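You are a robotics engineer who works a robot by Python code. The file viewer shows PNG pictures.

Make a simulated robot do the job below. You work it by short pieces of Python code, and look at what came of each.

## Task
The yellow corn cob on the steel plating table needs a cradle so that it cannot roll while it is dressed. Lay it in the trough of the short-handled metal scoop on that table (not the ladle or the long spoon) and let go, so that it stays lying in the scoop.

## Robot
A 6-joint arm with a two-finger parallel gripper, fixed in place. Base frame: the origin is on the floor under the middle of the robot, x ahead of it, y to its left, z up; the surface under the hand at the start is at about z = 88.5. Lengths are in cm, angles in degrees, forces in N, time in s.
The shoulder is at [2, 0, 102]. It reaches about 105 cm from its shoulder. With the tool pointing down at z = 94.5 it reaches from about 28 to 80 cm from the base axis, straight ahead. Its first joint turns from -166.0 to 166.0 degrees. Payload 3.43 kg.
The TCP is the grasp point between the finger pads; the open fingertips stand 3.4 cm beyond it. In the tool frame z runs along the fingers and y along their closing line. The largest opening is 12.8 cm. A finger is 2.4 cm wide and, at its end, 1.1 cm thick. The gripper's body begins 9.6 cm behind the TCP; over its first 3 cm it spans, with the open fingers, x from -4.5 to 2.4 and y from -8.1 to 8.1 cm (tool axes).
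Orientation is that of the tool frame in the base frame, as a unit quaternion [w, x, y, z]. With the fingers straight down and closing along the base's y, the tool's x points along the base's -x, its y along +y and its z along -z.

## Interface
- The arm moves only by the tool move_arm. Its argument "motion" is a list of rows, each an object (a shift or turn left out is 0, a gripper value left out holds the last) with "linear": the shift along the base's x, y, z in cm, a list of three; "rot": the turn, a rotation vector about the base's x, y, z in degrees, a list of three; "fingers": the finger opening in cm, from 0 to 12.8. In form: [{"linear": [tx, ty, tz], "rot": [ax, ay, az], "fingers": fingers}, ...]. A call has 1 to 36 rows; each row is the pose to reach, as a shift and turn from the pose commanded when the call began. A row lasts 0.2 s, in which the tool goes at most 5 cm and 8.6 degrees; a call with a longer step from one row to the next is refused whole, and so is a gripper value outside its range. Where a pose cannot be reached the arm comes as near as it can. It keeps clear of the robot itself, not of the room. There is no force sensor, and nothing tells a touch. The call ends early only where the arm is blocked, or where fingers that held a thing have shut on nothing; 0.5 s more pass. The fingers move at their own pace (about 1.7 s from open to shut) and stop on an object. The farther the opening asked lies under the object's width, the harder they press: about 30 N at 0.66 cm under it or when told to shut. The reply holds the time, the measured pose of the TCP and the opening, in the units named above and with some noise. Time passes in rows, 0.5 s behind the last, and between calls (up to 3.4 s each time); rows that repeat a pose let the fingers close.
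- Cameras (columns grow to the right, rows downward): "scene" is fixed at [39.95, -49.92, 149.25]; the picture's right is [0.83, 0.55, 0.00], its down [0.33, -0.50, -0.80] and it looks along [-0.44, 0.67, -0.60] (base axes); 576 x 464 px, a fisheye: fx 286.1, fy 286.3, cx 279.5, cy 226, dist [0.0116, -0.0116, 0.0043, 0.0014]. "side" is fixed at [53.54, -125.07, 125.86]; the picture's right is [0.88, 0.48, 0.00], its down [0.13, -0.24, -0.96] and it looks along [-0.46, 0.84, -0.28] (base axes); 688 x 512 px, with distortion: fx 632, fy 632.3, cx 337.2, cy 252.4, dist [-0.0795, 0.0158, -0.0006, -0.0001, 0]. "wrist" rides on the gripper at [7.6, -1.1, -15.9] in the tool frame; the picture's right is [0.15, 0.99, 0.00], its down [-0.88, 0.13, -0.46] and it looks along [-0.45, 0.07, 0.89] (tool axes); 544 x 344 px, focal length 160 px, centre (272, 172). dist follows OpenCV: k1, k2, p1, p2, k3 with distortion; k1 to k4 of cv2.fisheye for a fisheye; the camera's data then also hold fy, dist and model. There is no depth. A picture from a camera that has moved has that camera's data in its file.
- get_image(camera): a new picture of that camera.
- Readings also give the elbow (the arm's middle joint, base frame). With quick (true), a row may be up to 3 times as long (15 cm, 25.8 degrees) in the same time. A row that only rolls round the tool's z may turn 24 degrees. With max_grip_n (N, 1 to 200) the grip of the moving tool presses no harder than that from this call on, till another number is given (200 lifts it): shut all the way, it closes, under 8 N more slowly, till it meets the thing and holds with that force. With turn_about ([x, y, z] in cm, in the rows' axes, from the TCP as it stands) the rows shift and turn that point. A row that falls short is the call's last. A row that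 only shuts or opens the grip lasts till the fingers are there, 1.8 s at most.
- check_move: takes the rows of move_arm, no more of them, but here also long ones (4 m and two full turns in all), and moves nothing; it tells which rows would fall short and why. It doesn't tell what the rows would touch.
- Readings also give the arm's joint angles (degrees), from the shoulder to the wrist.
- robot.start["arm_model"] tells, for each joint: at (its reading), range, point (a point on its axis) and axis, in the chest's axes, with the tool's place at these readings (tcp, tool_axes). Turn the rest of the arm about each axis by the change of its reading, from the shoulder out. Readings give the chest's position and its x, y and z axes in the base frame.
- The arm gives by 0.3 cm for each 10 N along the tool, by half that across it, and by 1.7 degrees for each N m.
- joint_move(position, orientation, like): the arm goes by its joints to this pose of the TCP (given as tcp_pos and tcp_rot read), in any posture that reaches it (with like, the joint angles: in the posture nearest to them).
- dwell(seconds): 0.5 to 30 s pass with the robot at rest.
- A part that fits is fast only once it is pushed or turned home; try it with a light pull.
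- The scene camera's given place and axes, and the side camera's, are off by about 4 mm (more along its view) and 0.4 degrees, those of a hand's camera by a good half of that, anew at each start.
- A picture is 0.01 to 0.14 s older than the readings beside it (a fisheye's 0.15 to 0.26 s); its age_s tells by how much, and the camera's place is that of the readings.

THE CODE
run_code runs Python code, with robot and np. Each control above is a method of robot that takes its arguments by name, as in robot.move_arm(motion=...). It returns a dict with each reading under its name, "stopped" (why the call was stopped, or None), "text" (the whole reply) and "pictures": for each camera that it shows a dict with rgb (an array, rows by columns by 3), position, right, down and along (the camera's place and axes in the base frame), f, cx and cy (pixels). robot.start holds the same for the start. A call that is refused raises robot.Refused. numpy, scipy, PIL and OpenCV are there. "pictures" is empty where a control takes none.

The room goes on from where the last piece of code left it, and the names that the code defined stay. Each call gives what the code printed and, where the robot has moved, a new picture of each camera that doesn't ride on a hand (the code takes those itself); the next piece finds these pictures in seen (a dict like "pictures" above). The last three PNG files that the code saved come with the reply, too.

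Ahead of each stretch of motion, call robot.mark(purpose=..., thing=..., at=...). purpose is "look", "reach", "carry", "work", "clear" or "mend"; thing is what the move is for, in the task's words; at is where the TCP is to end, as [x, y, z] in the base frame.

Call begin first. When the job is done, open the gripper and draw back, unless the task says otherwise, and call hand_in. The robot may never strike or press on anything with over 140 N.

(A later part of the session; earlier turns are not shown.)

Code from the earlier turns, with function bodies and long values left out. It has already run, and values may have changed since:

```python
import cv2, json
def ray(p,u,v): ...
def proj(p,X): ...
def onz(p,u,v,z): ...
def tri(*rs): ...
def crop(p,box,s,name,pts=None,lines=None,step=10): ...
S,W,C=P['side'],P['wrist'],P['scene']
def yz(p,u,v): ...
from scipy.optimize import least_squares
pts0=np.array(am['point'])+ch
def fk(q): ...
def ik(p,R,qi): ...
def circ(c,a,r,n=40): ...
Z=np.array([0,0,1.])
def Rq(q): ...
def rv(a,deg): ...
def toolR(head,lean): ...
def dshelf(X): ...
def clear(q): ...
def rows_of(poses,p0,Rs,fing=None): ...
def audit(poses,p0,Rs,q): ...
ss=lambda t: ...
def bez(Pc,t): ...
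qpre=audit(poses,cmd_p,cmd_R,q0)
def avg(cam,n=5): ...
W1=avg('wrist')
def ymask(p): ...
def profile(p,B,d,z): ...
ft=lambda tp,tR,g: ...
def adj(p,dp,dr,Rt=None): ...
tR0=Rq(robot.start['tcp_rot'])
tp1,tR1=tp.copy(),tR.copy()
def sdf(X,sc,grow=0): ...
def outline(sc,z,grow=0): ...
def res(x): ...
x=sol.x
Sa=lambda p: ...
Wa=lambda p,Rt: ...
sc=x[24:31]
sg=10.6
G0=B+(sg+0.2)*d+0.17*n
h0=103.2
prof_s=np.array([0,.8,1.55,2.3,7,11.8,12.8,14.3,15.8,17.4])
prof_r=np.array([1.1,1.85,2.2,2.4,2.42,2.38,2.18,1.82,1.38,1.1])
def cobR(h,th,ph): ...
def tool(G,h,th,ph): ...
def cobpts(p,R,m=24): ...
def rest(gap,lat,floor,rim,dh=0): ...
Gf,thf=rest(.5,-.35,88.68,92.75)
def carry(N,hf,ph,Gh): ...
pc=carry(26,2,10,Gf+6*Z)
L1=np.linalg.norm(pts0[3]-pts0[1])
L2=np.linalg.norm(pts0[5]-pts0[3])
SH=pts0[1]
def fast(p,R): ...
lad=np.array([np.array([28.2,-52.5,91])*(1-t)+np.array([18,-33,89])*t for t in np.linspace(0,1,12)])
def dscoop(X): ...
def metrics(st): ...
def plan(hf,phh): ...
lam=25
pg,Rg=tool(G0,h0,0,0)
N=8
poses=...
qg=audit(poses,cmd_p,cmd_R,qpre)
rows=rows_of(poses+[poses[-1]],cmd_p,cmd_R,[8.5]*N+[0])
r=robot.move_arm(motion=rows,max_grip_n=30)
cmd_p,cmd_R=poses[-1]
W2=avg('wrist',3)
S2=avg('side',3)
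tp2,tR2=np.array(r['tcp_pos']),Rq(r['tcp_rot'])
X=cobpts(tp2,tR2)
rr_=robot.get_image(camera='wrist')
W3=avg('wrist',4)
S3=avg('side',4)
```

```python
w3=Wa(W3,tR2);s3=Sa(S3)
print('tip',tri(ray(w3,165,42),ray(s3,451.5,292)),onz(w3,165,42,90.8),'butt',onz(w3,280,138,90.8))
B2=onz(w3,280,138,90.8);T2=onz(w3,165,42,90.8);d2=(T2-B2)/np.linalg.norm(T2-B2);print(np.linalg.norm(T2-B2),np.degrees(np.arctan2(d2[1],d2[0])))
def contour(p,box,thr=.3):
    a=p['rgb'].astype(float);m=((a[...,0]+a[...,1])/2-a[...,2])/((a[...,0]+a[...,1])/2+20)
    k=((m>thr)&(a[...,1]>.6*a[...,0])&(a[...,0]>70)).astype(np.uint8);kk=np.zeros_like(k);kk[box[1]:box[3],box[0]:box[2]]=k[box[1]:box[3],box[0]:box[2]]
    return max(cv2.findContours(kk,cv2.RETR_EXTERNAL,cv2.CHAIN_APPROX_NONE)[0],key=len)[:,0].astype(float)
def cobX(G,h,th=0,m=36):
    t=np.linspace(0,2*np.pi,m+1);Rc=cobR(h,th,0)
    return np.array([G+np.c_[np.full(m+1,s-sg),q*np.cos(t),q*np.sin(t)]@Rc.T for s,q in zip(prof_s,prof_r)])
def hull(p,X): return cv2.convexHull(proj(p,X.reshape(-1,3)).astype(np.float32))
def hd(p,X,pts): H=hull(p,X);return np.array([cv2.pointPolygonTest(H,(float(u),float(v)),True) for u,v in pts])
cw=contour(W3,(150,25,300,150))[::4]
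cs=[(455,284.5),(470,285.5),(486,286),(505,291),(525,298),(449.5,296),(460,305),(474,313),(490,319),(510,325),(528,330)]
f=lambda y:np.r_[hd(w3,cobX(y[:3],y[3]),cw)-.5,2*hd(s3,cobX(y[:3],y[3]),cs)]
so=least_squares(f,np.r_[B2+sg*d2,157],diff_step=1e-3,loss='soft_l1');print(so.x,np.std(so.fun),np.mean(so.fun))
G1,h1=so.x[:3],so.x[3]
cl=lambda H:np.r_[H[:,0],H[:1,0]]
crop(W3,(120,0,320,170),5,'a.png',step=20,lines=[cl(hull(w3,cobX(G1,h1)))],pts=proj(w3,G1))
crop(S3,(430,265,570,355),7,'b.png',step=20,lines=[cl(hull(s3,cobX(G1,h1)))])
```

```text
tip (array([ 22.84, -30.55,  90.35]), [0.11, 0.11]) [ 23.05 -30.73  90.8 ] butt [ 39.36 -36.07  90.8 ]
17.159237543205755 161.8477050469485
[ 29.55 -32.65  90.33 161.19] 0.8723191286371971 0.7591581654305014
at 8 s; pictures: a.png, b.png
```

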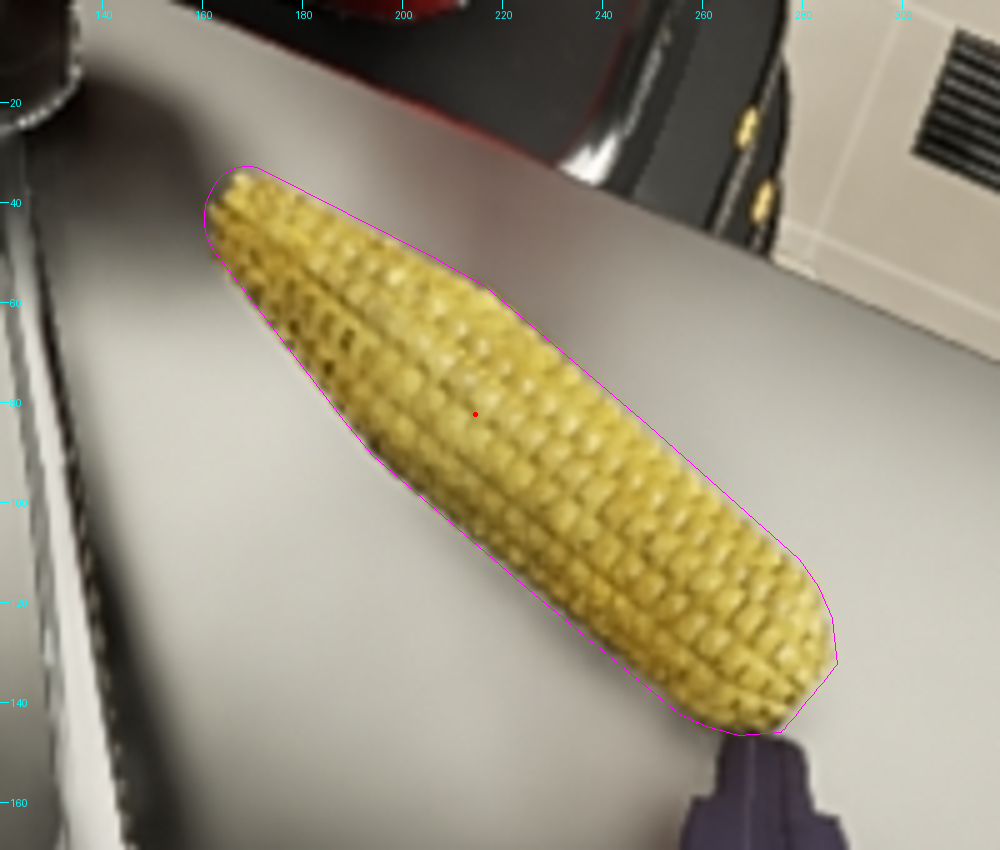

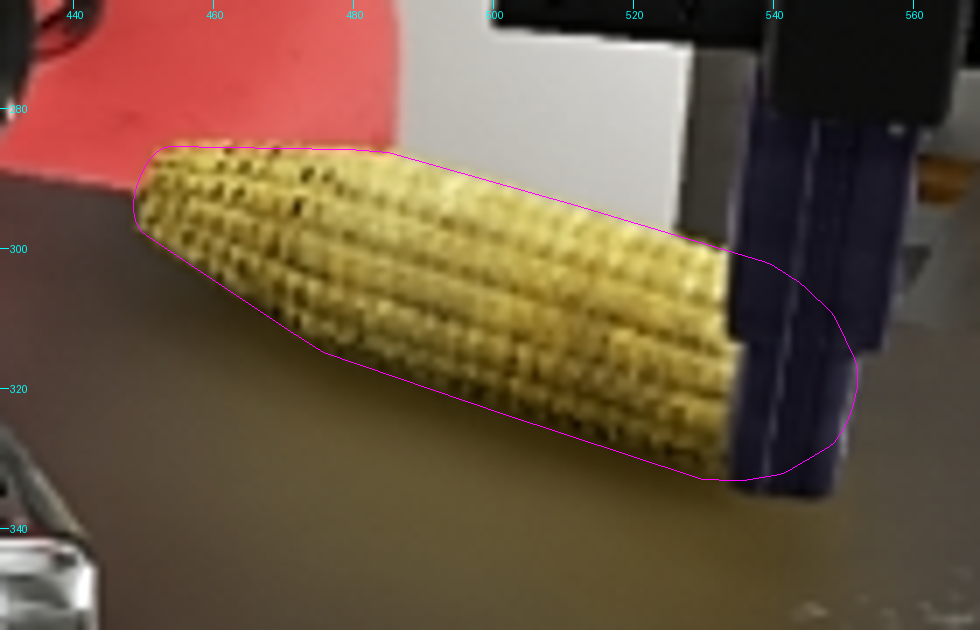

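```python
def subc(p,box,step=3):
    from scipy.ndimage import zoom
    a=p['rgb'][box[1]:box[3],box[0]:box[2]].astype(np.float32);m=(a[...,0]+a[...,1])/2-a[...,2]
    k=4;M=cv2.resize(m,None,fx=k,fy=k,interpolation=cv2.INTER_CUBIC)
    c=max(cv2.findContours((M>55).astype(np.uint8),cv2.RETR_EXTERNAL,cv2.CHAIN_APPROX_NONE)[0],key=len)[:,0].astype(float)
    return ((c+.5)/k-.5+box[:2])[::step*k]
cW=subc(W,(220,158,295,190),5);cW1=subc(W1,(245,90,295,200),7);cW3=subc(W3,(150,28,300,150),9)
cS=[(526.5,320),(526.3,335),(526.5,350),(529,360),(535,364),(545,366.5),(555,365),(561,358),(563.5,349),(562,335),(561,320),(556,311),(549,305),(542,302.3),(535,306),(530,313)]
def cobX2(G,h,k,m=24):
    t=np.linspace(0,2*np.pi,m+1);Rc=cobR(h,0,0)
    return np.array([G+np.c_[np.full(m+1,s-sg),k*q*np.cos(t),k*q*np.sin(t)]@Rc.T for s,q in zip(prof_s,prof_r)])
def hd2(p,X,pts):
    from scipy.spatial import ConvexHull
    E=ConvexHull(proj(p,X.reshape(-1,3))).equations;return (np.array(pts)@E[:,:2].T+E[:,2]).max(1)
def res2(y):
    x=y[:34];o=[res(x)]
    s=adj(S,x[0:3],x[3:6]);w=adj(W,x[6:9],x[9:12],tR0);w1=adj(W1,x[6:9],x[9:12],tR1);w3=adj(W3,x[6:9],x[9:12],tR2)
    zc,k=y[34:36];X0=cobX2(np.r_[y[36:38],zc],y[38],k);X1=cobX2(np.r_[y[39:41],zc],y[41],k)
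    o+=[hd2(w,X0,cW)/1.,hd2(w1,X0,cW1)/1.2,hd2(s,X0,cS)/1.2,hd2(w3,X1,cW3)/1.5,hd2(s,X1,cs)/1.2,[(zc-x[18]-2.42*k)/.08]]
    o+=[(proj(w3,x[21:24])[0]-(345.5,168.3))/.7,(proj(s,tp2+tR2@[-1.2,0,3.4])[0]-(540.6,335.3))/1.]
    for uv in [(274,51),(318,71)]: X=onz(w3,*uv,x[18]);o.append([(X[1]-x[19]-x[20]*(X[0]-35))/.25])
    return np.concatenate([np.ravel(a) for a in o])
sol2=least_squares(res2,np.r_[x,90.6,1,G0[:2],h0,G1[:2],h1]);y=sol2.x;sd=np.sqrt(np.diag(np.linalg.inv(sol2.jac.T@sol2.jac)))
print(sol2.cost,len(sol2.fun));print('cams',y[:18]);print('table',y[18:21],sd[18]);print('scoop',y[24:31]);print('cob z,k',y[34:36],sd[34:36],'pose0',y[36:39],'pose1',y[39:42])
print(sol2.fun[-7:], sol2.fun[21:58])
```

```text
31.569714423616876 226
cams [-0.15 -0.14 -0.44  0.   -0.16  0.15 -0.12 -0.03 -0.12 -0.39 -0.05 -0.16
 -0.07 -0.12 -0.13 -0.13  0.07  0.  ]
table [ 88.29 -25.08   0.  ] 0.09398841748715314
scoop [ 11.93 -80.33   4.28   5.89   3.58   1.29  92.67]
cob z,k [90.55  0.95] [0.08 0.01] pose0 [ 39.46 -38.77 102.56] pose1 [ 29.51 -32.66 161.53]
[-0.55 -1.01  0.94 -0.07 -0.53  1.    0.67] [-1.13 -0.03  0.78  0.8  -0.32 -0.    0.57  0.71 -0.   -0.61 -0.69 -0.43
 -0.5  -0.11  1.09  0.02  0.63 -0.6  -1.08 -0.31 -1.32 -0.31  0.77 -0.07
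  0.6  -0.54  0.65 -0.42 -0.26 -0.27  0.08  0.22 -0.35 -0.16  0.27  0.32
 -0.61]
at 8 s; pictures: none, as the robot has not moved
```

```python
x=y[:34].copy();sc=x[24:31];zt=x[18];prof_r=prof_r*y[35]
G1=np.r_[y[39:41],90.5];h1=y[41]
depth=1.35;off=3.4-depth
pg,Rg=tool(G1,h1,0,0);hov=pg+[0,0,5.6]
N=14;poses=[];fing=[]
for i in range(1,N+1):
    t=ss(i/N)
    poses.append((bez([cmd_p,cmd_p+[.2,-2.2,5.5],[36,-37,99.8],hov],t),toolR(h0+(h1-h0)*np.clip((t-.08)/.92,0,1),lam)))
    fing.append(0 if i<4 else 8.5)
qh=audit(poses,cmd_p,cmd_R,qg)
d1=cobR(h1,0,0)[:,0]
def dcob(X,G,dv):
    s=(X-G)@dv;rad=np.linalg.norm(X-G-np.outer(s,dv),axis=1);sq=np.linspace(0,17.4,60)
    return np.sqrt((s[:,None]+sg-sq)**2+np.maximum(rad[:,None]-np.interp(sq,prof_s,prof_r),0)**2).min()
for i,(p,R) in enumerate([(cmd_p,cmd_R)]+poses):
    g=min(8.5,max(0,(i-3)*1.6))
    X=np.array([p+R@[a,s*b,c] for a in(-1.2,1.2) for s in(-1,1) for b in np.linspace(0,g/2+1.1,5) for c in(3.4,2.4,1.4,0)])
    print(i,round(dcob(X,G1,d1),2),end=' | ')
rows=rows_of(poses,cmd_p,cmd_R,fing)
```

```text
[ 39.54 -40.11  93.26] step 0.3 cm 0.0 deg q [52. 37. 82. 10. 85. 22.] err 0.00 clear [ 5.6 10.  14.9 17.7]
[ 39.53 -40.32  93.9 ] step 0.7 cm 0.0 deg q [52. 37. 81. 10. 86. 22.] err 0.00 clear [ 5.1  9.4 14.3 17. ]
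[ 39.44 -40.51  94.79] step 0.9 cm 2.4 deg q [52. 36. 80.  9. 87. 20.] err 0.00 clear [ 4.6  8.5 13.4 16.1]
[ 39.2  -40.52  95.8 ] step 1.0 cm 5.1 deg q [51. 36. 79.  8. 89. 17.] err 0.00 clear [ 4.1  7.5 12.4 15.1]
[ 38.76 -40.27  96.78] step 1.1 cm 5.9 deg q [50. 35. 78.  6. 91. 12.] err 0.00 clear [ 3.8  6.5 11.4 14.2]
[ 38.06 -39.69  97.62] step 1.2 cm 6.5 deg q [49. 34. 79.  3. 91.  7.] err 0.00 clear [ 3.6  5.6 10.6 13.6]
[ 37.13 -38.83  98.24] step 1.4 cm 6.7 deg q [48. 32. 82.  1. 91.  2.] err 0.00 clear [ 3.8  5.  10.  13.4]
[ 36.   -37.75  98.62] step 1.6 cm 6.7 deg q [47. 30. 85. -2. 90. -3.] err 0.00 clear [ 4.4  4.8  9.8 13.5]
[ 34.75 -36.57  98.75] step 1.7 cm 6.5 deg q [46. 27. 89. -4. 89. -8.] err 0.00 clear [ 5.3  5.1 10.2 14. ]
[ 33.46 -35.42  98.68] step 1.7 cm 5.9 deg q [ 45.  24.  93.  -6.  87. -13.] err 0.00 clear [ 6.5  6.  11.  14.7]
[ 32.26 -34.41  98.48] step 1.6 cm 5.1 deg q [ 44.  22.  97.  -8.  85. -16.] err 0.00 clear [ 7.9  7.2 11.9 15.4]
[ 31.26 -33.62  98.24] step 1.3 cm 4.0 deg q [ 44.  20. 100.  -9.  83. -19.] err 0.00 clear [ 9.1  8.3 12.9 16.1]
[ 30.58 -33.11  98.04] step 0.9 cm 2.6 deg q [ 44.  19. 102. -10.  82. -21.] err 0.00 clear [ 9.9  9.1 13.5 16.6]
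[ 30.33 -32.93  97.96] step 0.3 cm 0.9 deg q [ 43.  19. 103. -10.  81. -21.] err 0.00 clear [10.2  9.3 13.8 16.7]
0 0.31 | 1 0.41 | 2 0.72 | 3 1.24 | 4 1.82 | 5 2.28 | 6 2.58 | 7 2.49 | 8 2.27 | 9 2.4 | 10 2.29 | 11 2.12 | 12 1.87 | 13 1.66 | 14 1.58 |
at 8 s; pictures: none, as the robot has not moved
```

```python
robot.mark(purpose='mend',thing='yellow corn cob',at=[float(v) for v in pg])
r=robot.move_arm(motion=rows);print(r['text']);cmd_p,cmd_R=poses[-1]
W4=avg('wrist',3);S4=avg('side',3);tp4,tR4=np.array(r['tcp_pos']),Rq(r['tcp_rot'])
w4=Wa(W4,tR4);s4=Sa(S4)
crop(W4,(170,30,380,230),5,'a.png',step=20,lines=[cl(hull(w4,cobX(G1,h1)))],pts=proj(w4,[G1]+ft(tp4,tR4,r['finger_gap'])))
crop(S4,(430,235,570,355),7,'b.png',step=20,lines=[cl(hull(s4,cobX(G1,h1)))],pts=proj(s4,ft(tp4,tR4,r['finger_gap'])))
```

```text
time_s: 10.9
tcp_pos: [30.23, -32.84, 98.18]
tcp_rot: [-0.214, 0.159, 0.963, 0.034]
finger_gap: 8.53
joint angles: [43.6, 18.3, 0.0, 103.0, -10.3, 81.7, -21.3]
elbow: [13.65, -11.12, 138.82]
joints allow a turn about the tool's z of: [190.0, -150.0]
chest position: [0.08, -0.04, 101.8]
chest axes: [[1.0, 0.0001, -0.0003], [-0.0001, 1.0, 0.0], [0.0003, 0.0, 1.0]]
at 11 s; pictures: scene, side, a.png, b.png
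```

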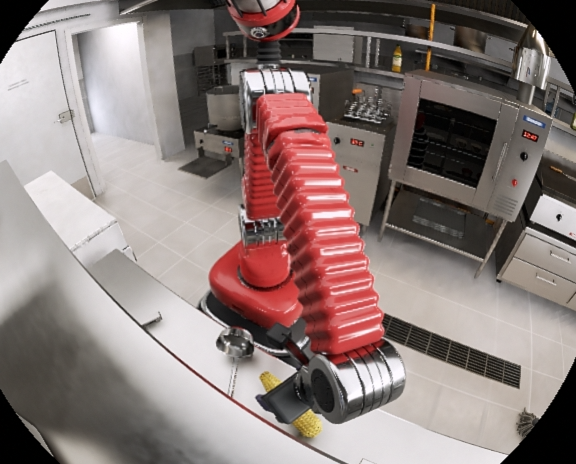

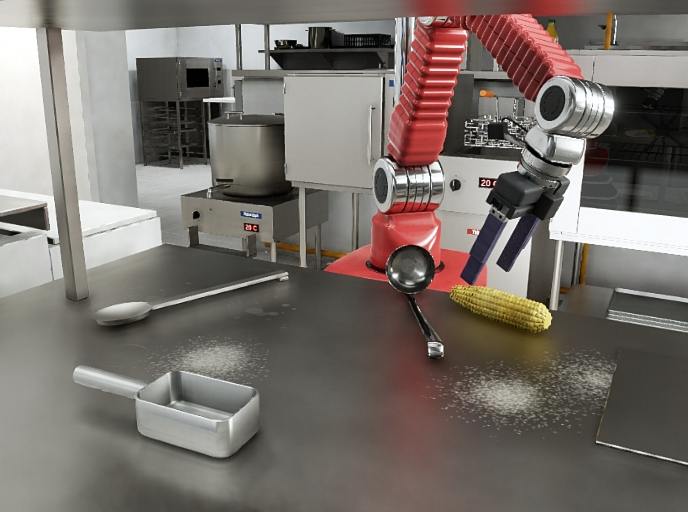

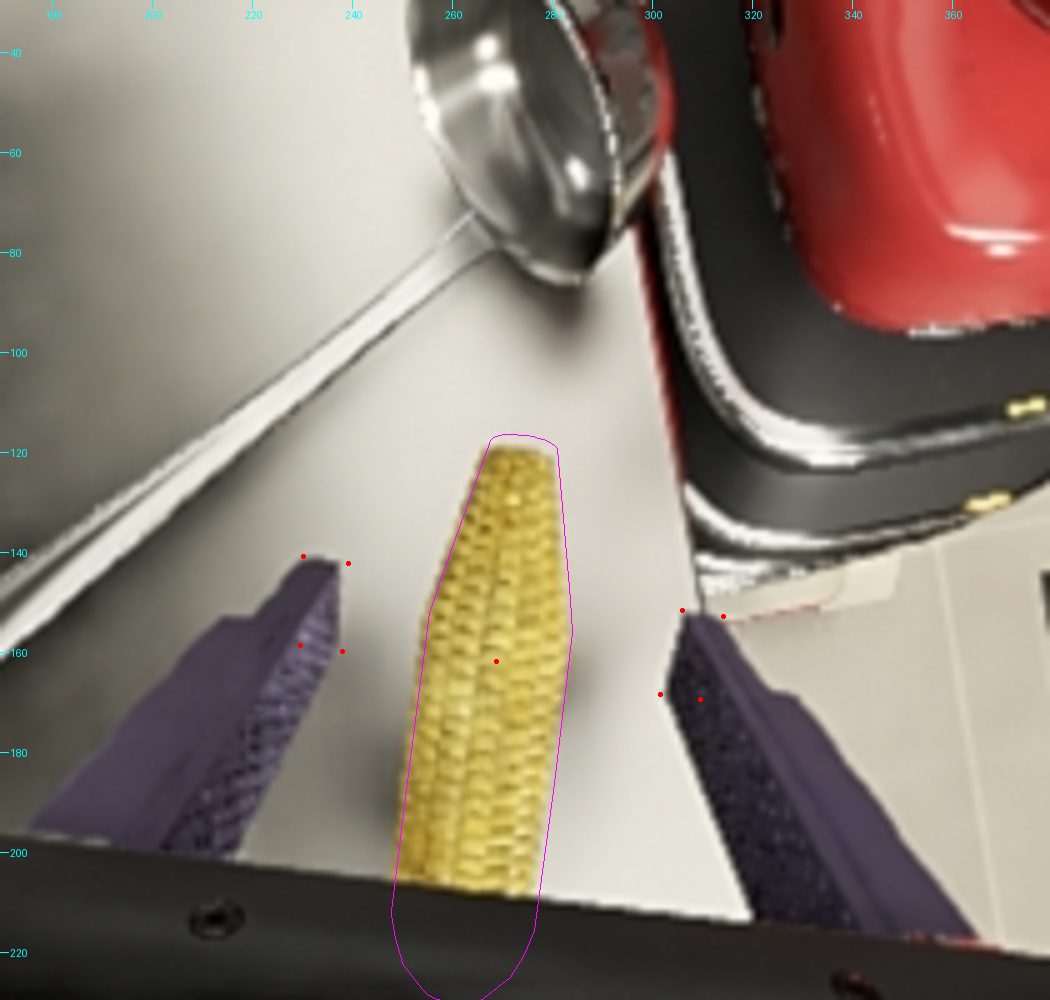

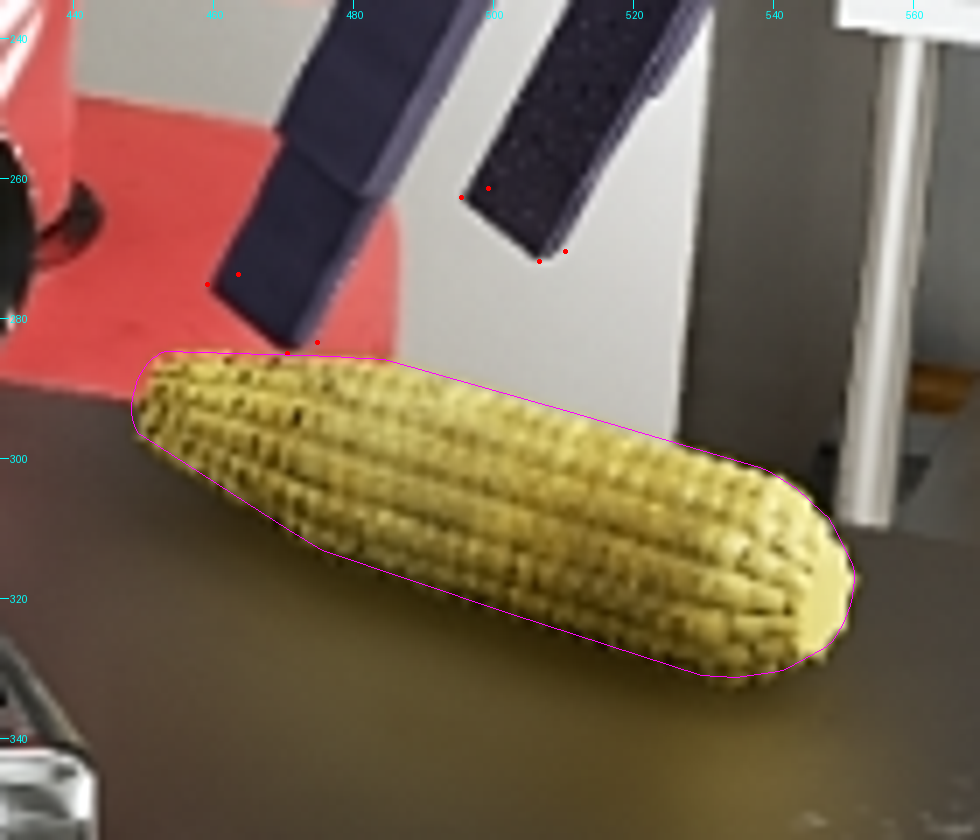

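```python
tgt=pg+[.12,-.14,-.1];N=5
poses=[(cmd_p+(tgt-cmd_p)*ss(i/N),Rg) for i in range(1,N+1)]
r=robot.move_arm(motion=rows_of(poses,cmd_p,cmd_R,[8.5,8.5,7,7,7]));print(r['text']);cmd_p,cmd_R=poses[-1]
W5=avg('wrist',2);tp5,tR5=np.array(r['tcp_pos']),Rq(r['tcp_rot']);w5=Wa(W5,tR5)
pr=profile(w5,G1-sg*d1,d1,90.5);pr=pr[(pr[:,0]>8.5)&(pr[:,0]<16.2)];print(pr)
crop(W5,(190,80,350,220),6,'a.png',step=20,lines=[cl(hull(w5,cobX(G1,h1)))])
if len(pr)>=9 and np.abs(pr[:,1]).max()<.4:
    r=robot.move_arm(motion=[{'fingers':0}],max_grip_n=7);print(r['text'])
    W6=avg('wrist',2);S6=avg('side',3);tp6,tR6=np.array(r['tcp_pos']),Rq(r['tcp_rot']);w6=Wa(W6,tR6)
    crop(W6,(190,80,350,220),6,'b.png',step=20,lines=[cl(hull(w6,cobX(G1,h1)))])
    crop(S6,(430,255,570,355),7,'c.png',step=20,lines=[cl(hull(s4,cobX(G1,h1)))])
```

```text
time_s: 12.3
tcp_pos: [30.51, -33.12, 92.41]
tcp_rot: [-0.214, 0.157, 0.963, 0.036]
finger_gap: 7.01
joint angles: [43.5, 22.9, 0.0, 105.7, -10.6, 74.8, -20.1]
elbow: [16.05, -13.39, 137.11]
joints allow a turn about the tool's z of: [190.0, -150.0]
chest position: [0.08, -0.04, 101.8]
chest axes: [[1.0, 0.0001, -0.0003], [-0.0001, 1.0, 0.0], [0.0003, 0.0, 1.0]]
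[[ 9.25 -0.07  4.78]
 [10.   -0.01  4.86]
 [10.75 -0.06  4.72]
 [11.5  -0.13  4.58]
 [12.25 -0.15  4.3 ]
 [13.   -0.16  4.  ]
 [13.75 -0.15  3.62]
 [14.5  -0.17  3.3 ]
 [15.25 -0.16  3.  ]
 [16.   -0.15  2.7 ]]
time_s: 14.6
tcp_pos: [30.52, -33.15, 92.42]
tcp_rot: [-0.215, 0.157, 0.963, 0.036]
finger_gap: 4.35
joint angles: [43.4, 22.9, 0.0, 105.6, -10.7, 74.8, -20.1]
elbow: [15.79, -13.47, 137.26]
joints allow a turn about the tool's z of: [190.0, -150.0]
chest position: [0.07, -0.04, 101.8]
chest axes: [[1.0, 0.0, -0.0002], [0.0, 1.0, 0.0], [0.0002, 0.0, 1.0]]
at 15 s; pictures: scene, side, a.png, b.png, c.png
```

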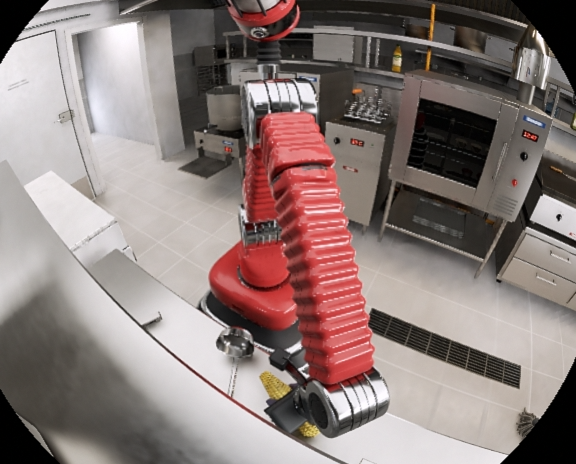

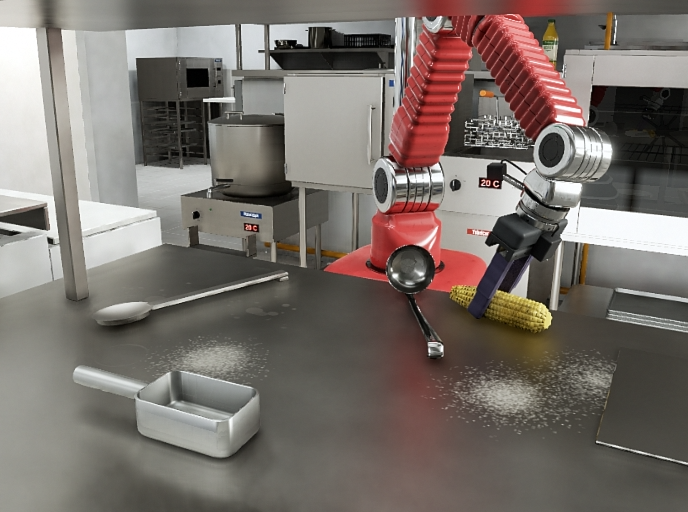

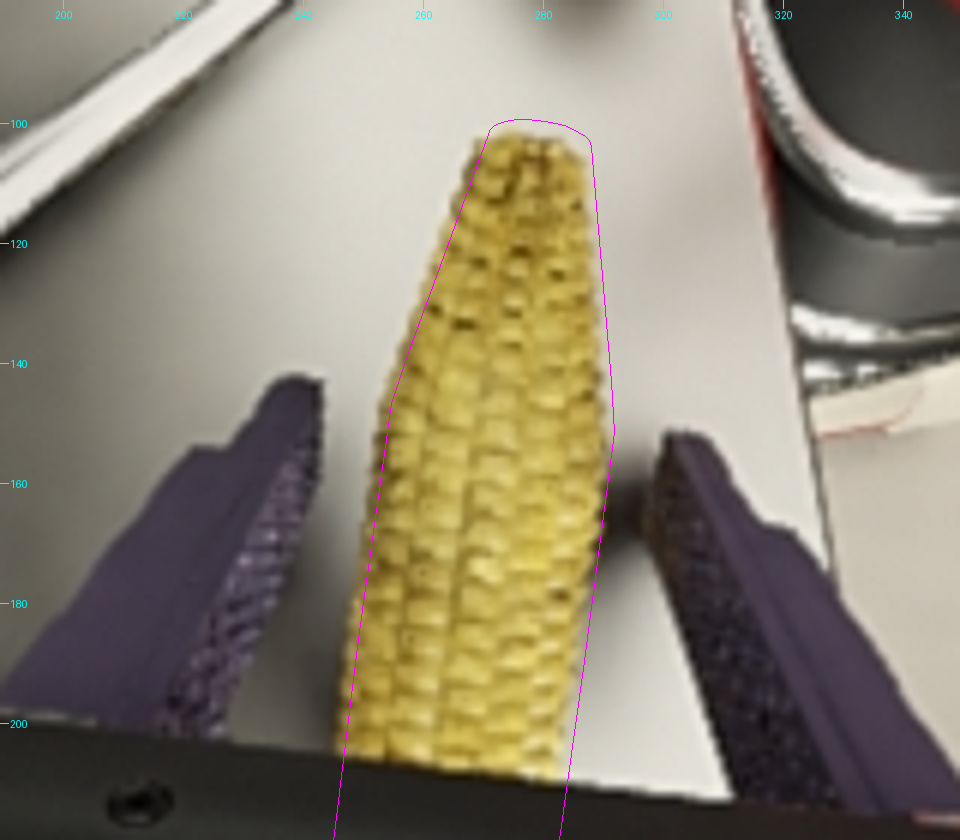

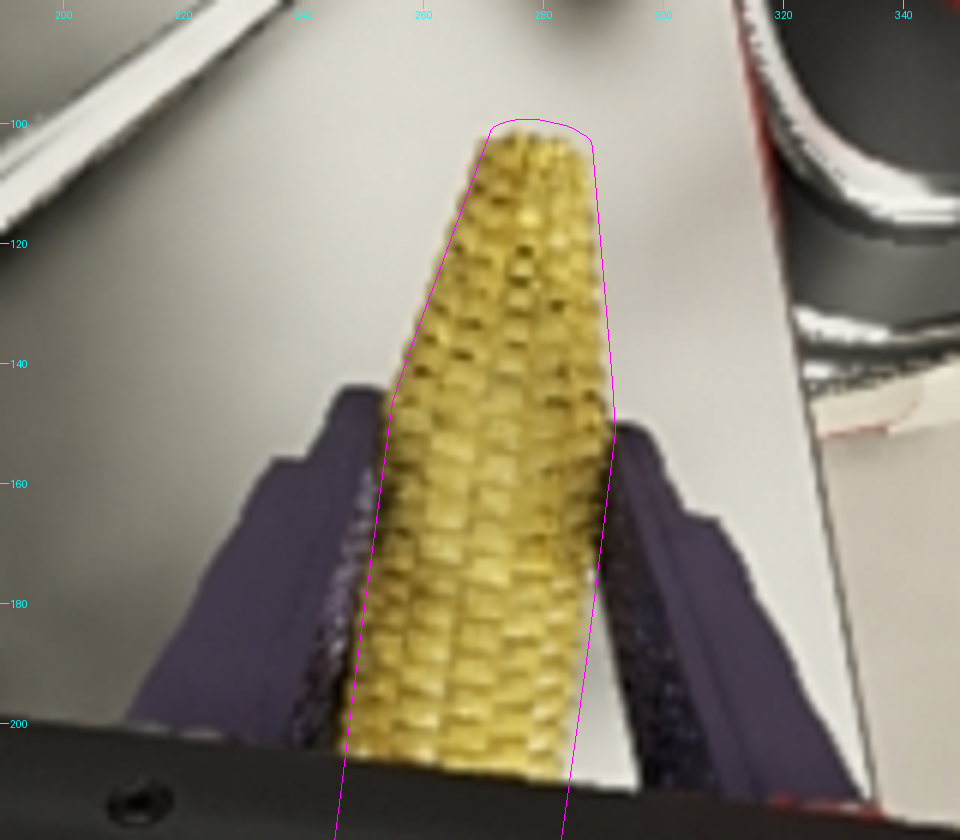

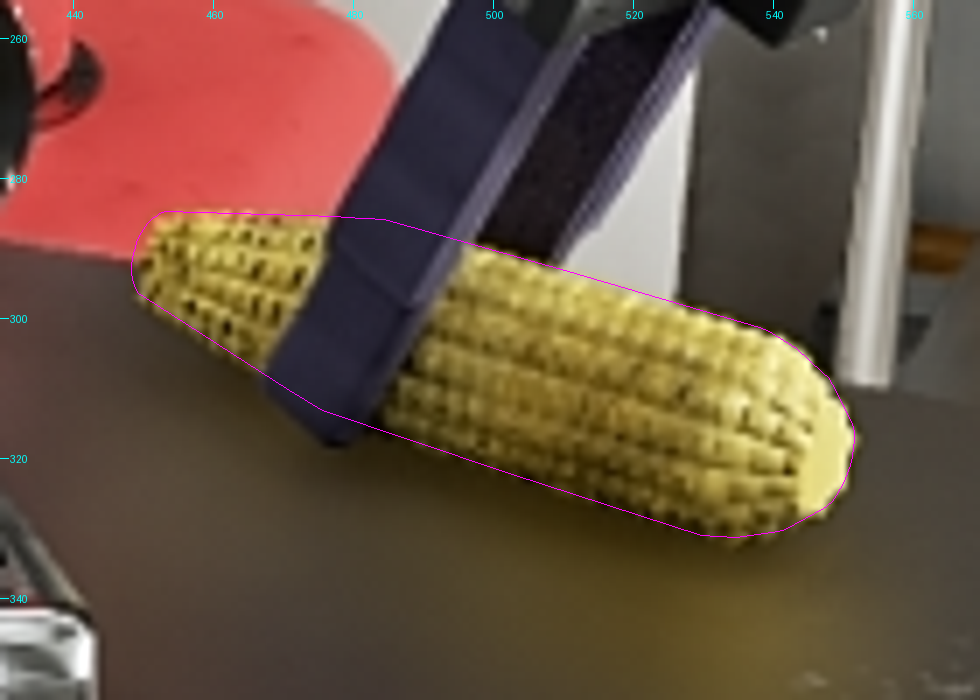

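```python
j,_=tri(ray(w4,266,75),ray(s4,409,294));e,_=tri(ray(Wa(W,tR0),214,126),ray(s4,435.5,344));bw,_=tri(ray(w4,272,38),ray(s4,410,269));print(j,e,bw)
lad=np.array([e*(1-t)+j*t for t in np.linspace(0,1,14)])
def metrics(st):
    p,R=tool(st[:3],*st[3:]);X=cobpts(p,R,12).reshape(-1,3);c,D=fast(p,R)
    X=np.r_[X,np.array(ft(p,R,4.4))]
    return c,D,X[:,2].min()-88.3,min(np.linalg.norm(X[:,None]-lad,axis=2).min()-1.3,np.linalg.norm(X-bw,axis=1).min()-4.2),dscoop(X)
Gf,thf=rest(.45,-.3,zt+.25,sc[6]+.05);print(Gf,thf)
Gc=cmd_p+off*cmd_R[:,2];Gl=Gc+[.6,-.5,3.2]
def plan(a,b,K=5):
    ts=np.linspace(0,1,25)[1:-1];wt=np.array([1,1,1,.35,.4,.6])
    lin=np.array([a+(b-a)*k/K for k in range(K+1)])
    def ctrl(y):
        c=lin.copy();c[1:K]+=y.reshape(K-1,6);return c
    def f(y):
        c=ctrl(y);M=np.array([metrics(bez(c,t)) for t in ts]);m=lambda v:np.maximum(v,0)
        return np.r_[3*m(3.0-M[:,0]),3*m(M[:,1]-78.7),3*m(2.8-M[:,2]),3*m(3-M[:,3]),3*m(1.9-M[:,4]),.08*(np.diff(c,2,axis=0)*wt).ravel(),.01*y]
    s=least_squares(f,np.tile([8,2,1,0,0,0.],K-1),max_nfev=80);return ctrl(s.x),s.cost
Gh=Gf+[.7,.3,5.9]
ctl,cost=plan(np.r_[Gl,h1,0,0],np.r_[Gh,2,thf,8.5]);print(cost);print(ctl)
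for t in np.linspace(0,1,17): st=bez(ctl,t);print(st,np.array(metrics(st)))
```

```text
[ 15.31 -30.23  88.54] [ 28.14 -52.26  90.79] [ 14.1  -29.08  93.11]
[ 16.44 -80.3   94.75] 28.400145254035905
0.205381123425046
[[ 30.23 -33.3   93.6  161.53   0.     0.  ]
 [ 33.45 -41.38  94.51 130.13  11.5    1.6 ]
 [ 33.97 -49.42  96.24  97.09  18.02   3.85]
 [ 30.85 -58.1   99.    63.35  20.18   6.33]
 [ 24.77 -68.28 101.19  31.34  22.51   8.01]
 [ 17.14 -80.   100.65   2.    28.4    8.5 ]]
[ 30.23 -33.3   93.6  161.53   0.     0.  ] [10.88 56.14  2.99  5.64 41.42]
[ 31.13 -35.82  93.92 151.66   3.4    0.52] [ 8.25 60.43  2.84  6.67 39.28]
[ 31.8  -38.36  94.3  141.67   6.42   1.09] [ 5.86 64.34  2.79  6.24 36.44]
[ 32.25 -40.91  94.74 131.59   9.09   1.7 ] [ 4.17 67.78  2.87  5.42 33.2 ]
[ 32.45 -43.48  95.25 121.43  11.43   2.33] [ 3.22 70.71  3.06  4.53 29.86]
[ 32.41 -46.1   95.8  111.21  13.47   2.98] [ 2.97 73.13  3.35  3.67 26.46]
[ 32.13 -48.76  96.4  100.97  15.24   3.64] [ 3.21 75.04  3.7   3.06 23.07]
[ 31.6  -51.48  97.02  90.72  16.78   4.3 ] [ 3.77 76.47  4.11  2.98 19.6 ]
[ 30.83 -54.27  97.66  80.48  18.14   4.95] [ 4.41 77.48  4.56  3.7  16.14]
[ 29.83 -57.14  98.29  70.28  19.36   5.58] [ 4.97 78.14  5.02  5.33 12.84]
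[ 28.6  -60.09  98.9   60.15  20.5    6.17] [ 5.32 78.51  5.47  7.47  9.79]
[ 27.15 -63.14  99.46  50.1   21.6    6.72] [ 5.45 78.68  5.89  9.96  6.86]
[ 25.5  -66.29  99.94  40.17  22.72   7.22] [ 5.44 78.7   6.23 12.61  4.17]
[ 23.66 -69.54 100.33  30.37  23.9    7.65] [ 5.38 78.67  6.46 15.63  2.76]
[ 21.64 -72.91 100.6   20.73  25.21   8.02] [ 5.43 78.62  6.55 18.97  2.1 ]
[ 19.46 -76.39 100.72  11.27  26.69   8.3 ] [ 5.7  78.63  6.45 22.62  1.95]
[ 17.14 -80.   100.65   2.    28.4    8.5 ] [ 6.3  78.74  6.15 26.54  1.65]
at 15 s; pictures: none, as the robot has not moved
```

```python
pf,Rf=tool(Gf,2,thf,5)
robot.mark(purpose='carry',thing='yellow corn cob',at=[float(v) for v in pf])
pl,Rl=tool(Gl,h1,0,0);N=4
poses=[(cmd_p,cmd_R)]+[(cmd_p+(pl-cmd_p)*ss(i/N),Rl) for i in range(1,N+1)]
r=robot.move_arm(motion=rows_of(poses,cmd_p,cmd_R,[0]*(N+1)),max_grip_n=25);print(r['text']);cmd_p,cmd_R=poses[-1]
W7=avg('wrist',2);S7=avg('side',3);tp7,tR7=np.array(r['tcp_pos']),Rq(r['tcp_rot']);w7=Wa(W7,tR7)
crop(W7,(190,80,350,220),6,'a.png',step=20,lines=[cl(hull(w7,cobpts(tp7,tR7)))])
crop(S7,(430,235,570,345),7,'b.png',step=20,lines=[cl(hull(s4,cobpts(tp7,tR7)))])
```

```text
time_s: 16.1
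tcp_pos: [31.06, -33.7, 95.56]
tcp_rot: [-0.216, 0.156, 0.963, 0.035]
finger_gap: 4.21
joint angles: [43.4, 21.6, 0.0, 102.3, -10.5, 79.5, -20.9]
elbow: [15.48, -12.48, 137.32]
joints allow a turn about the tool's z of: [190.0, -150.0]
chest position: [0.08, -0.05, 101.8]
chest axes: [[1.0, 0.0, -0.0003], [0.0, 1.0, 0.0], [0.0003, 0.0, 1.0]]
at 16 s; pictures: scene, side, a.png, b.png
```

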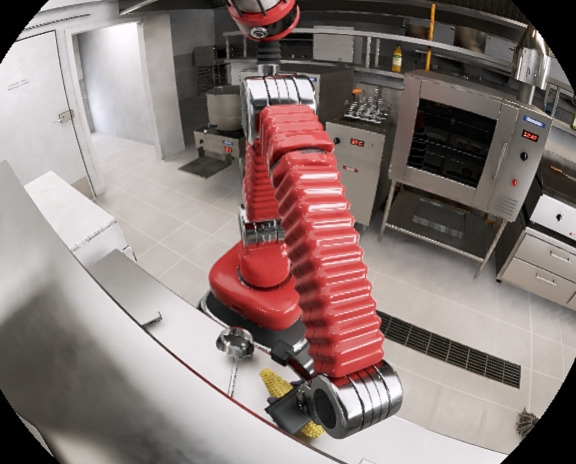

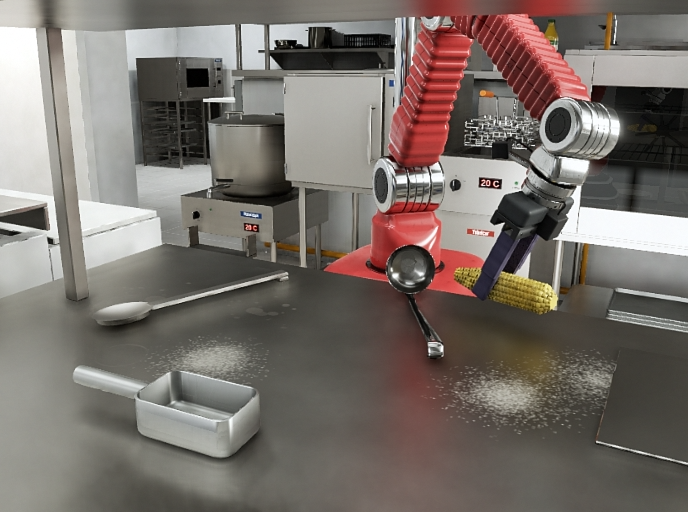

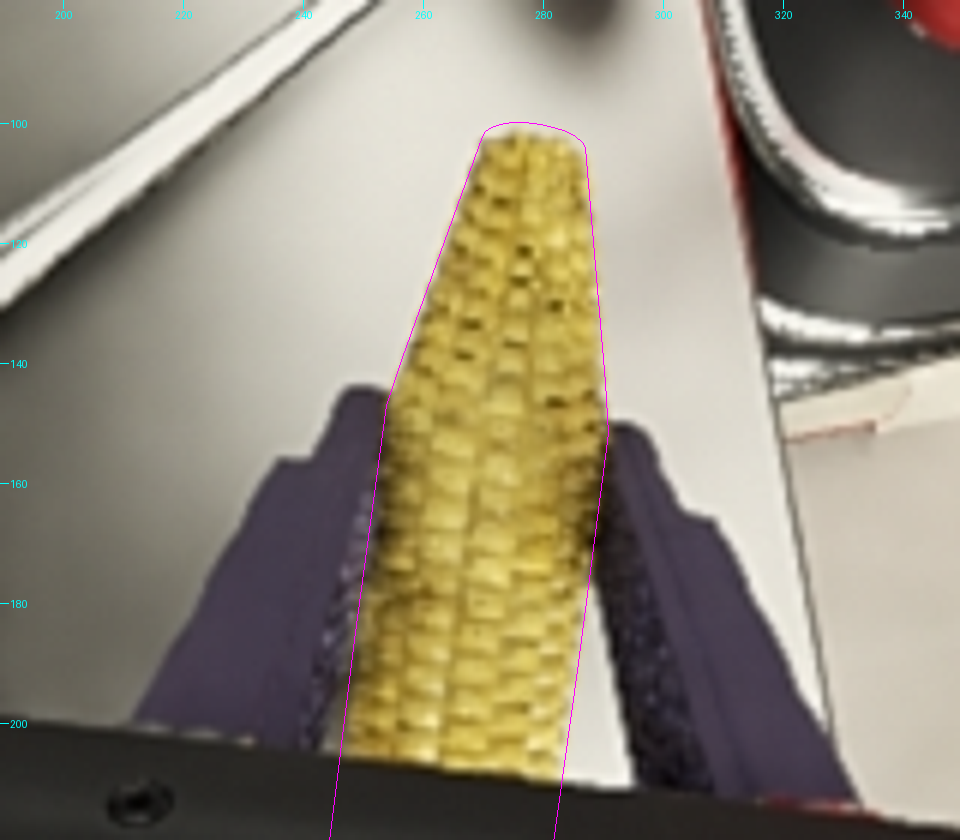

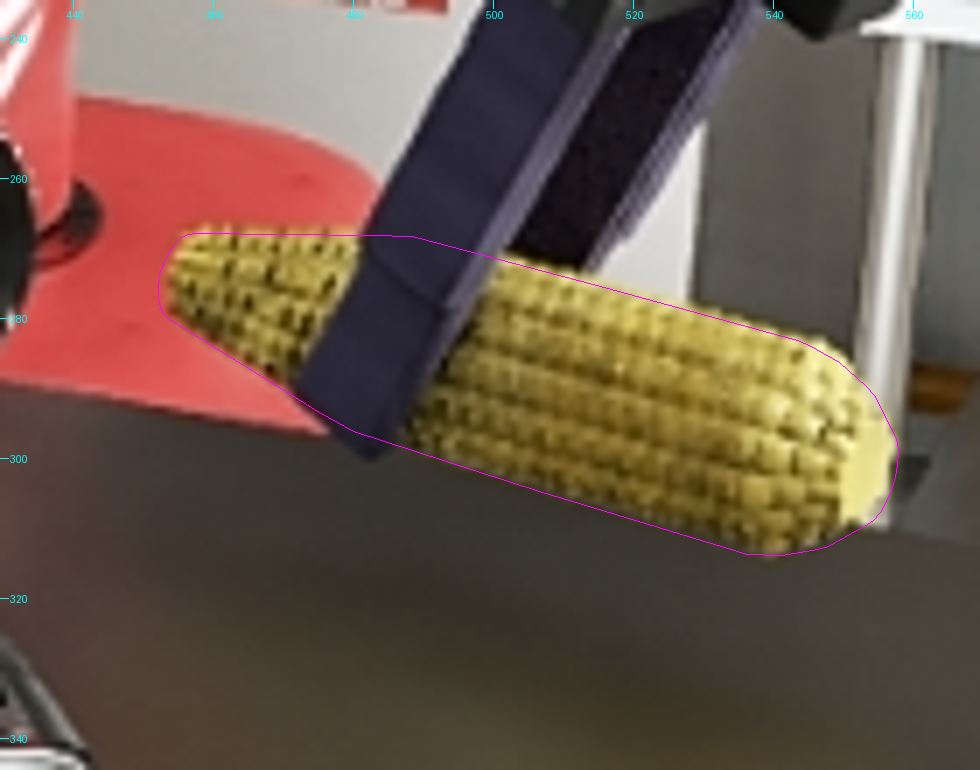

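```python
def trap(N,k):
    v=np.minimum(1,np.minimum(np.arange(N)+.5,N-np.arange(N)-.5)/k);return np.cumsum(v)/v.sum()
sts=[bez(ctl,t) for t in trap(28,5)];poses=[tool(s[:3],*s[3:]) for s in sts]
qn=audit(poses,cmd_p,cmd_R,r['joint angles'])
rows=rows_of(poses,cmd_p,cmd_R);ck=robot.check_move(motion=rows)['text'];print(ck)
if 'every row is in reach' in ck:
    r=robot.move_arm(motion=rows);print(r['stopped'],r['text']);cmd_p,cmd_R=poses[-1];print(cmd_p)
    W8=avg('wrist',4);S8=avg('side',4);tp8,tR8=np.array(r['tcp_pos']),Rq(r['tcp_rot']);w8=Wa(W8,tR8)
    crop(W8,(180,70,360,220),6,'a.png',step=10,lines=[cl(hull(w8,cobpts(tp8,tR8))),proj(w8,outline(sc,sc[6]))])
    crop(S8,(60,240,320,470),5,'b.png',step=20,lines=[cl(hull(s4,cobpts(tp8,tR8))),proj(s4,outline(sc,sc[6]))])
```

```text
[ 31.13 -33.76  95.47] step 0.2 cm 0.7 deg q [ 44.  22. 102. -10.  79. -20.] err 0.00 clear [10.9 10.7 15.4 18.2]
[ 31.34 -34.33  95.52] step 0.6 cm 2.2 deg q [ 44.  23. 100. -10.  81. -19.] err 0.00 clear [10.3 10.2 15.  17.7]
[ 31.66 -35.28  95.61] step 1.0 cm 3.6 deg q [ 45.  25.  97.  -9.  83. -17.] err 0.00 clear [ 9.3  9.5 14.3 17.1]
[ 32.07 -36.61  95.75] step 1.4 cm 5.1 deg q [ 47.  28.  93.  -8.  87. -15.] err 0.00 clear [ 8.   8.8 13.7 16.2]
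[ 32.48 -38.33  95.96] step 1.8 cm 6.6 deg q [ 49.  32.  87.  -6.  91. -12.] err 0.00 clear [ 6.4  8.5 13.3 15.2]
[ 32.81 -40.24  96.21] step 2.0 cm 7.3 deg q [51. 36. 81. -3. 96. -8.] err 0.00 clear [ 5.1  8.7 13.3 14.3]
[ 32.99 -42.16  96.5 ] step 1.9 cm 7.3 deg q [ 53.  39.  75.  -1. 100.  -4.] err 0.00 clear [ 4.   8.8 13.4 13.7]
[ 33.03 -44.08  96.81] step 1.9 cm 7.3 deg q [ 56.  43.  70.   3. 104.   0.] err 0.00 clear [ 3.3  8.9 13.4 13.5]
[ 32.93 -46.    97.16] step 2.0 cm 7.4 deg q [ 59.  46.  64.   6. 107.   5.] err 0.00 clear [ 3.   9.  13.4 13.3]
[ 32.69 -47.92  97.52] step 2.0 cm 7.4 deg q [ 61.  49.  59.   9. 110.  10.] err 0.00 clear [ 3.   9.  13.4 13. ]
[ 32.32 -49.84  97.91] step 2.0 cm 7.4 deg q [ 64.  51.  54.  13. 113.  15.] err 0.00 clear [ 3.2  8.9 13.3 12.8]
[ 31.82 -51.77  98.32] step 2.0 cm 7.4 deg q [ 67.  54.  50.  17. 115.  20.] err 0.00 clear [ 3.5  8.9 13.2 12.5]
[ 31.19 -53.69  98.73] step 2.1 cm 7.3 deg q [ 69.  55.  47.  21. 115.  26.] err 0.19 clear [ 3.8  8.7 13.  12.2]
[ 30.44 -55.63  99.15] step 2.1 cm 7.3 deg q [ 72.  56.  44.  25. 115.  31.] err 0.28 clear [ 4.1  8.6 12.8 11.9]
[ 29.58 -57.57  99.57] step 2.2 cm 7.3 deg q [ 74.  58.  41.  29. 115.  36.] err 0.18 clear [ 4.6  8.5 12.6 11.6]
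[ 28.62 -59.53  99.98] step 2.2 cm 7.3 deg q [ 77.  60.  38.  33. 115.  42.] err 0.00 clear [ 5.1  8.3 12.4 11.3]
[ 27.56 -61.51 100.37] step 2.3 cm 7.2 deg q [ 79.  60.  36.  36. 113.  47.] err 0.00 clear [ 5.4  8.2 12.3 11. ]
[ 26.41 -63.51 100.74] step 2.3 cm 7.2 deg q [ 82.  61.  35.  39. 111.  51.] err 0.00 clear [ 5.5  8.1 12.1 10.7]
[ 25.18 -65.54 101.08] step 2.4 cm 7.1 deg q [ 84.  61.  35.  42. 108.  55.] err 0.00 clear [ 5.5  8.  12.  10.5]
[ 23.86 -67.61 101.38] step 2.5 cm 7.1 deg q [ 86.  61.  35.  44. 105.  59.] err 0.00 clear [ 5.4  8.  11.9 10.3]
[ 22.47 -69.71 101.63] step 2.5 cm 7.0 deg q [ 88.  61.  35.  46. 101.  63.] err 0.00 clear [ 5.4  8.  11.9 10.2]
[ 21.02 -71.86 101.81] step 2.6 cm 6.9 deg q [90. 61. 35. 48. 98. 66.] err 0.00 clear [ 5.4  8.1 12.  10.1]
[ 19.51 -74.05 101.93] step 2.7 cm 6.8 deg q [91. 61. 36. 50. 94. 69.] err 0.00 clear [ 5.5  8.3 12.1 10.2]
[ 18.1  -76.07 101.97] step 2.5 cm 6.1 deg q [93. 61. 35. 52. 90. 72.] err 0.00 clear [ 5.7  8.6 12.4 10.3]
[ 16.97 -77.68 101.95] step 2.0 cm 4.7 deg q [94. 61. 35. 53. 88. 74.] err 0.00 clear [ 5.9  8.9 12.6 10.4]
[ 16.15 -78.84 101.91] step 1.4 cm 3.3 deg q [94. 62. 35. 54. 86. 76.] err 0.00 clear [ 6.1  9.2 12.8 10.5]
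[ 15.66 -79.54 101.87] step 0.9 cm 2.0 deg q [95. 62. 35. 54. 84. 77.] err 0.00 clear [ 6.2  9.3 13.  10.6]
[ 15.49 -79.78 101.85] step 0.3 cm 0.7 deg q [95. 62. 35. 54. 84. 77.] err 0.00 clear [ 6.3  9.4 13.1 10.7]
every row is in reach
None time_s: 22.3
tcp_pos: [15.37, -79.93, 101.95]
tcp_rot: [0.065, 0.891, 0.016, 0.448]
finger_gap: 4.21
joint angles: [94.9, 62.7, 0.0, 32.7, 54.1, 84.9, 77.7]
elbow: [-1.11, -37.3, 116.63]
joints allow a turn about the tool's z of: [90.0, -250.0]
chest position: [0.05, -0.05, 101.8]
chest axes: [[1.0, 0.0, 0.0], [0.0, 1.0, 0.0001], [0.0, -0.0001, 1.0]]
[ 15.49 -79.78 101.85]
at 22 s; pictures: scene, side, a.png, b.png
```

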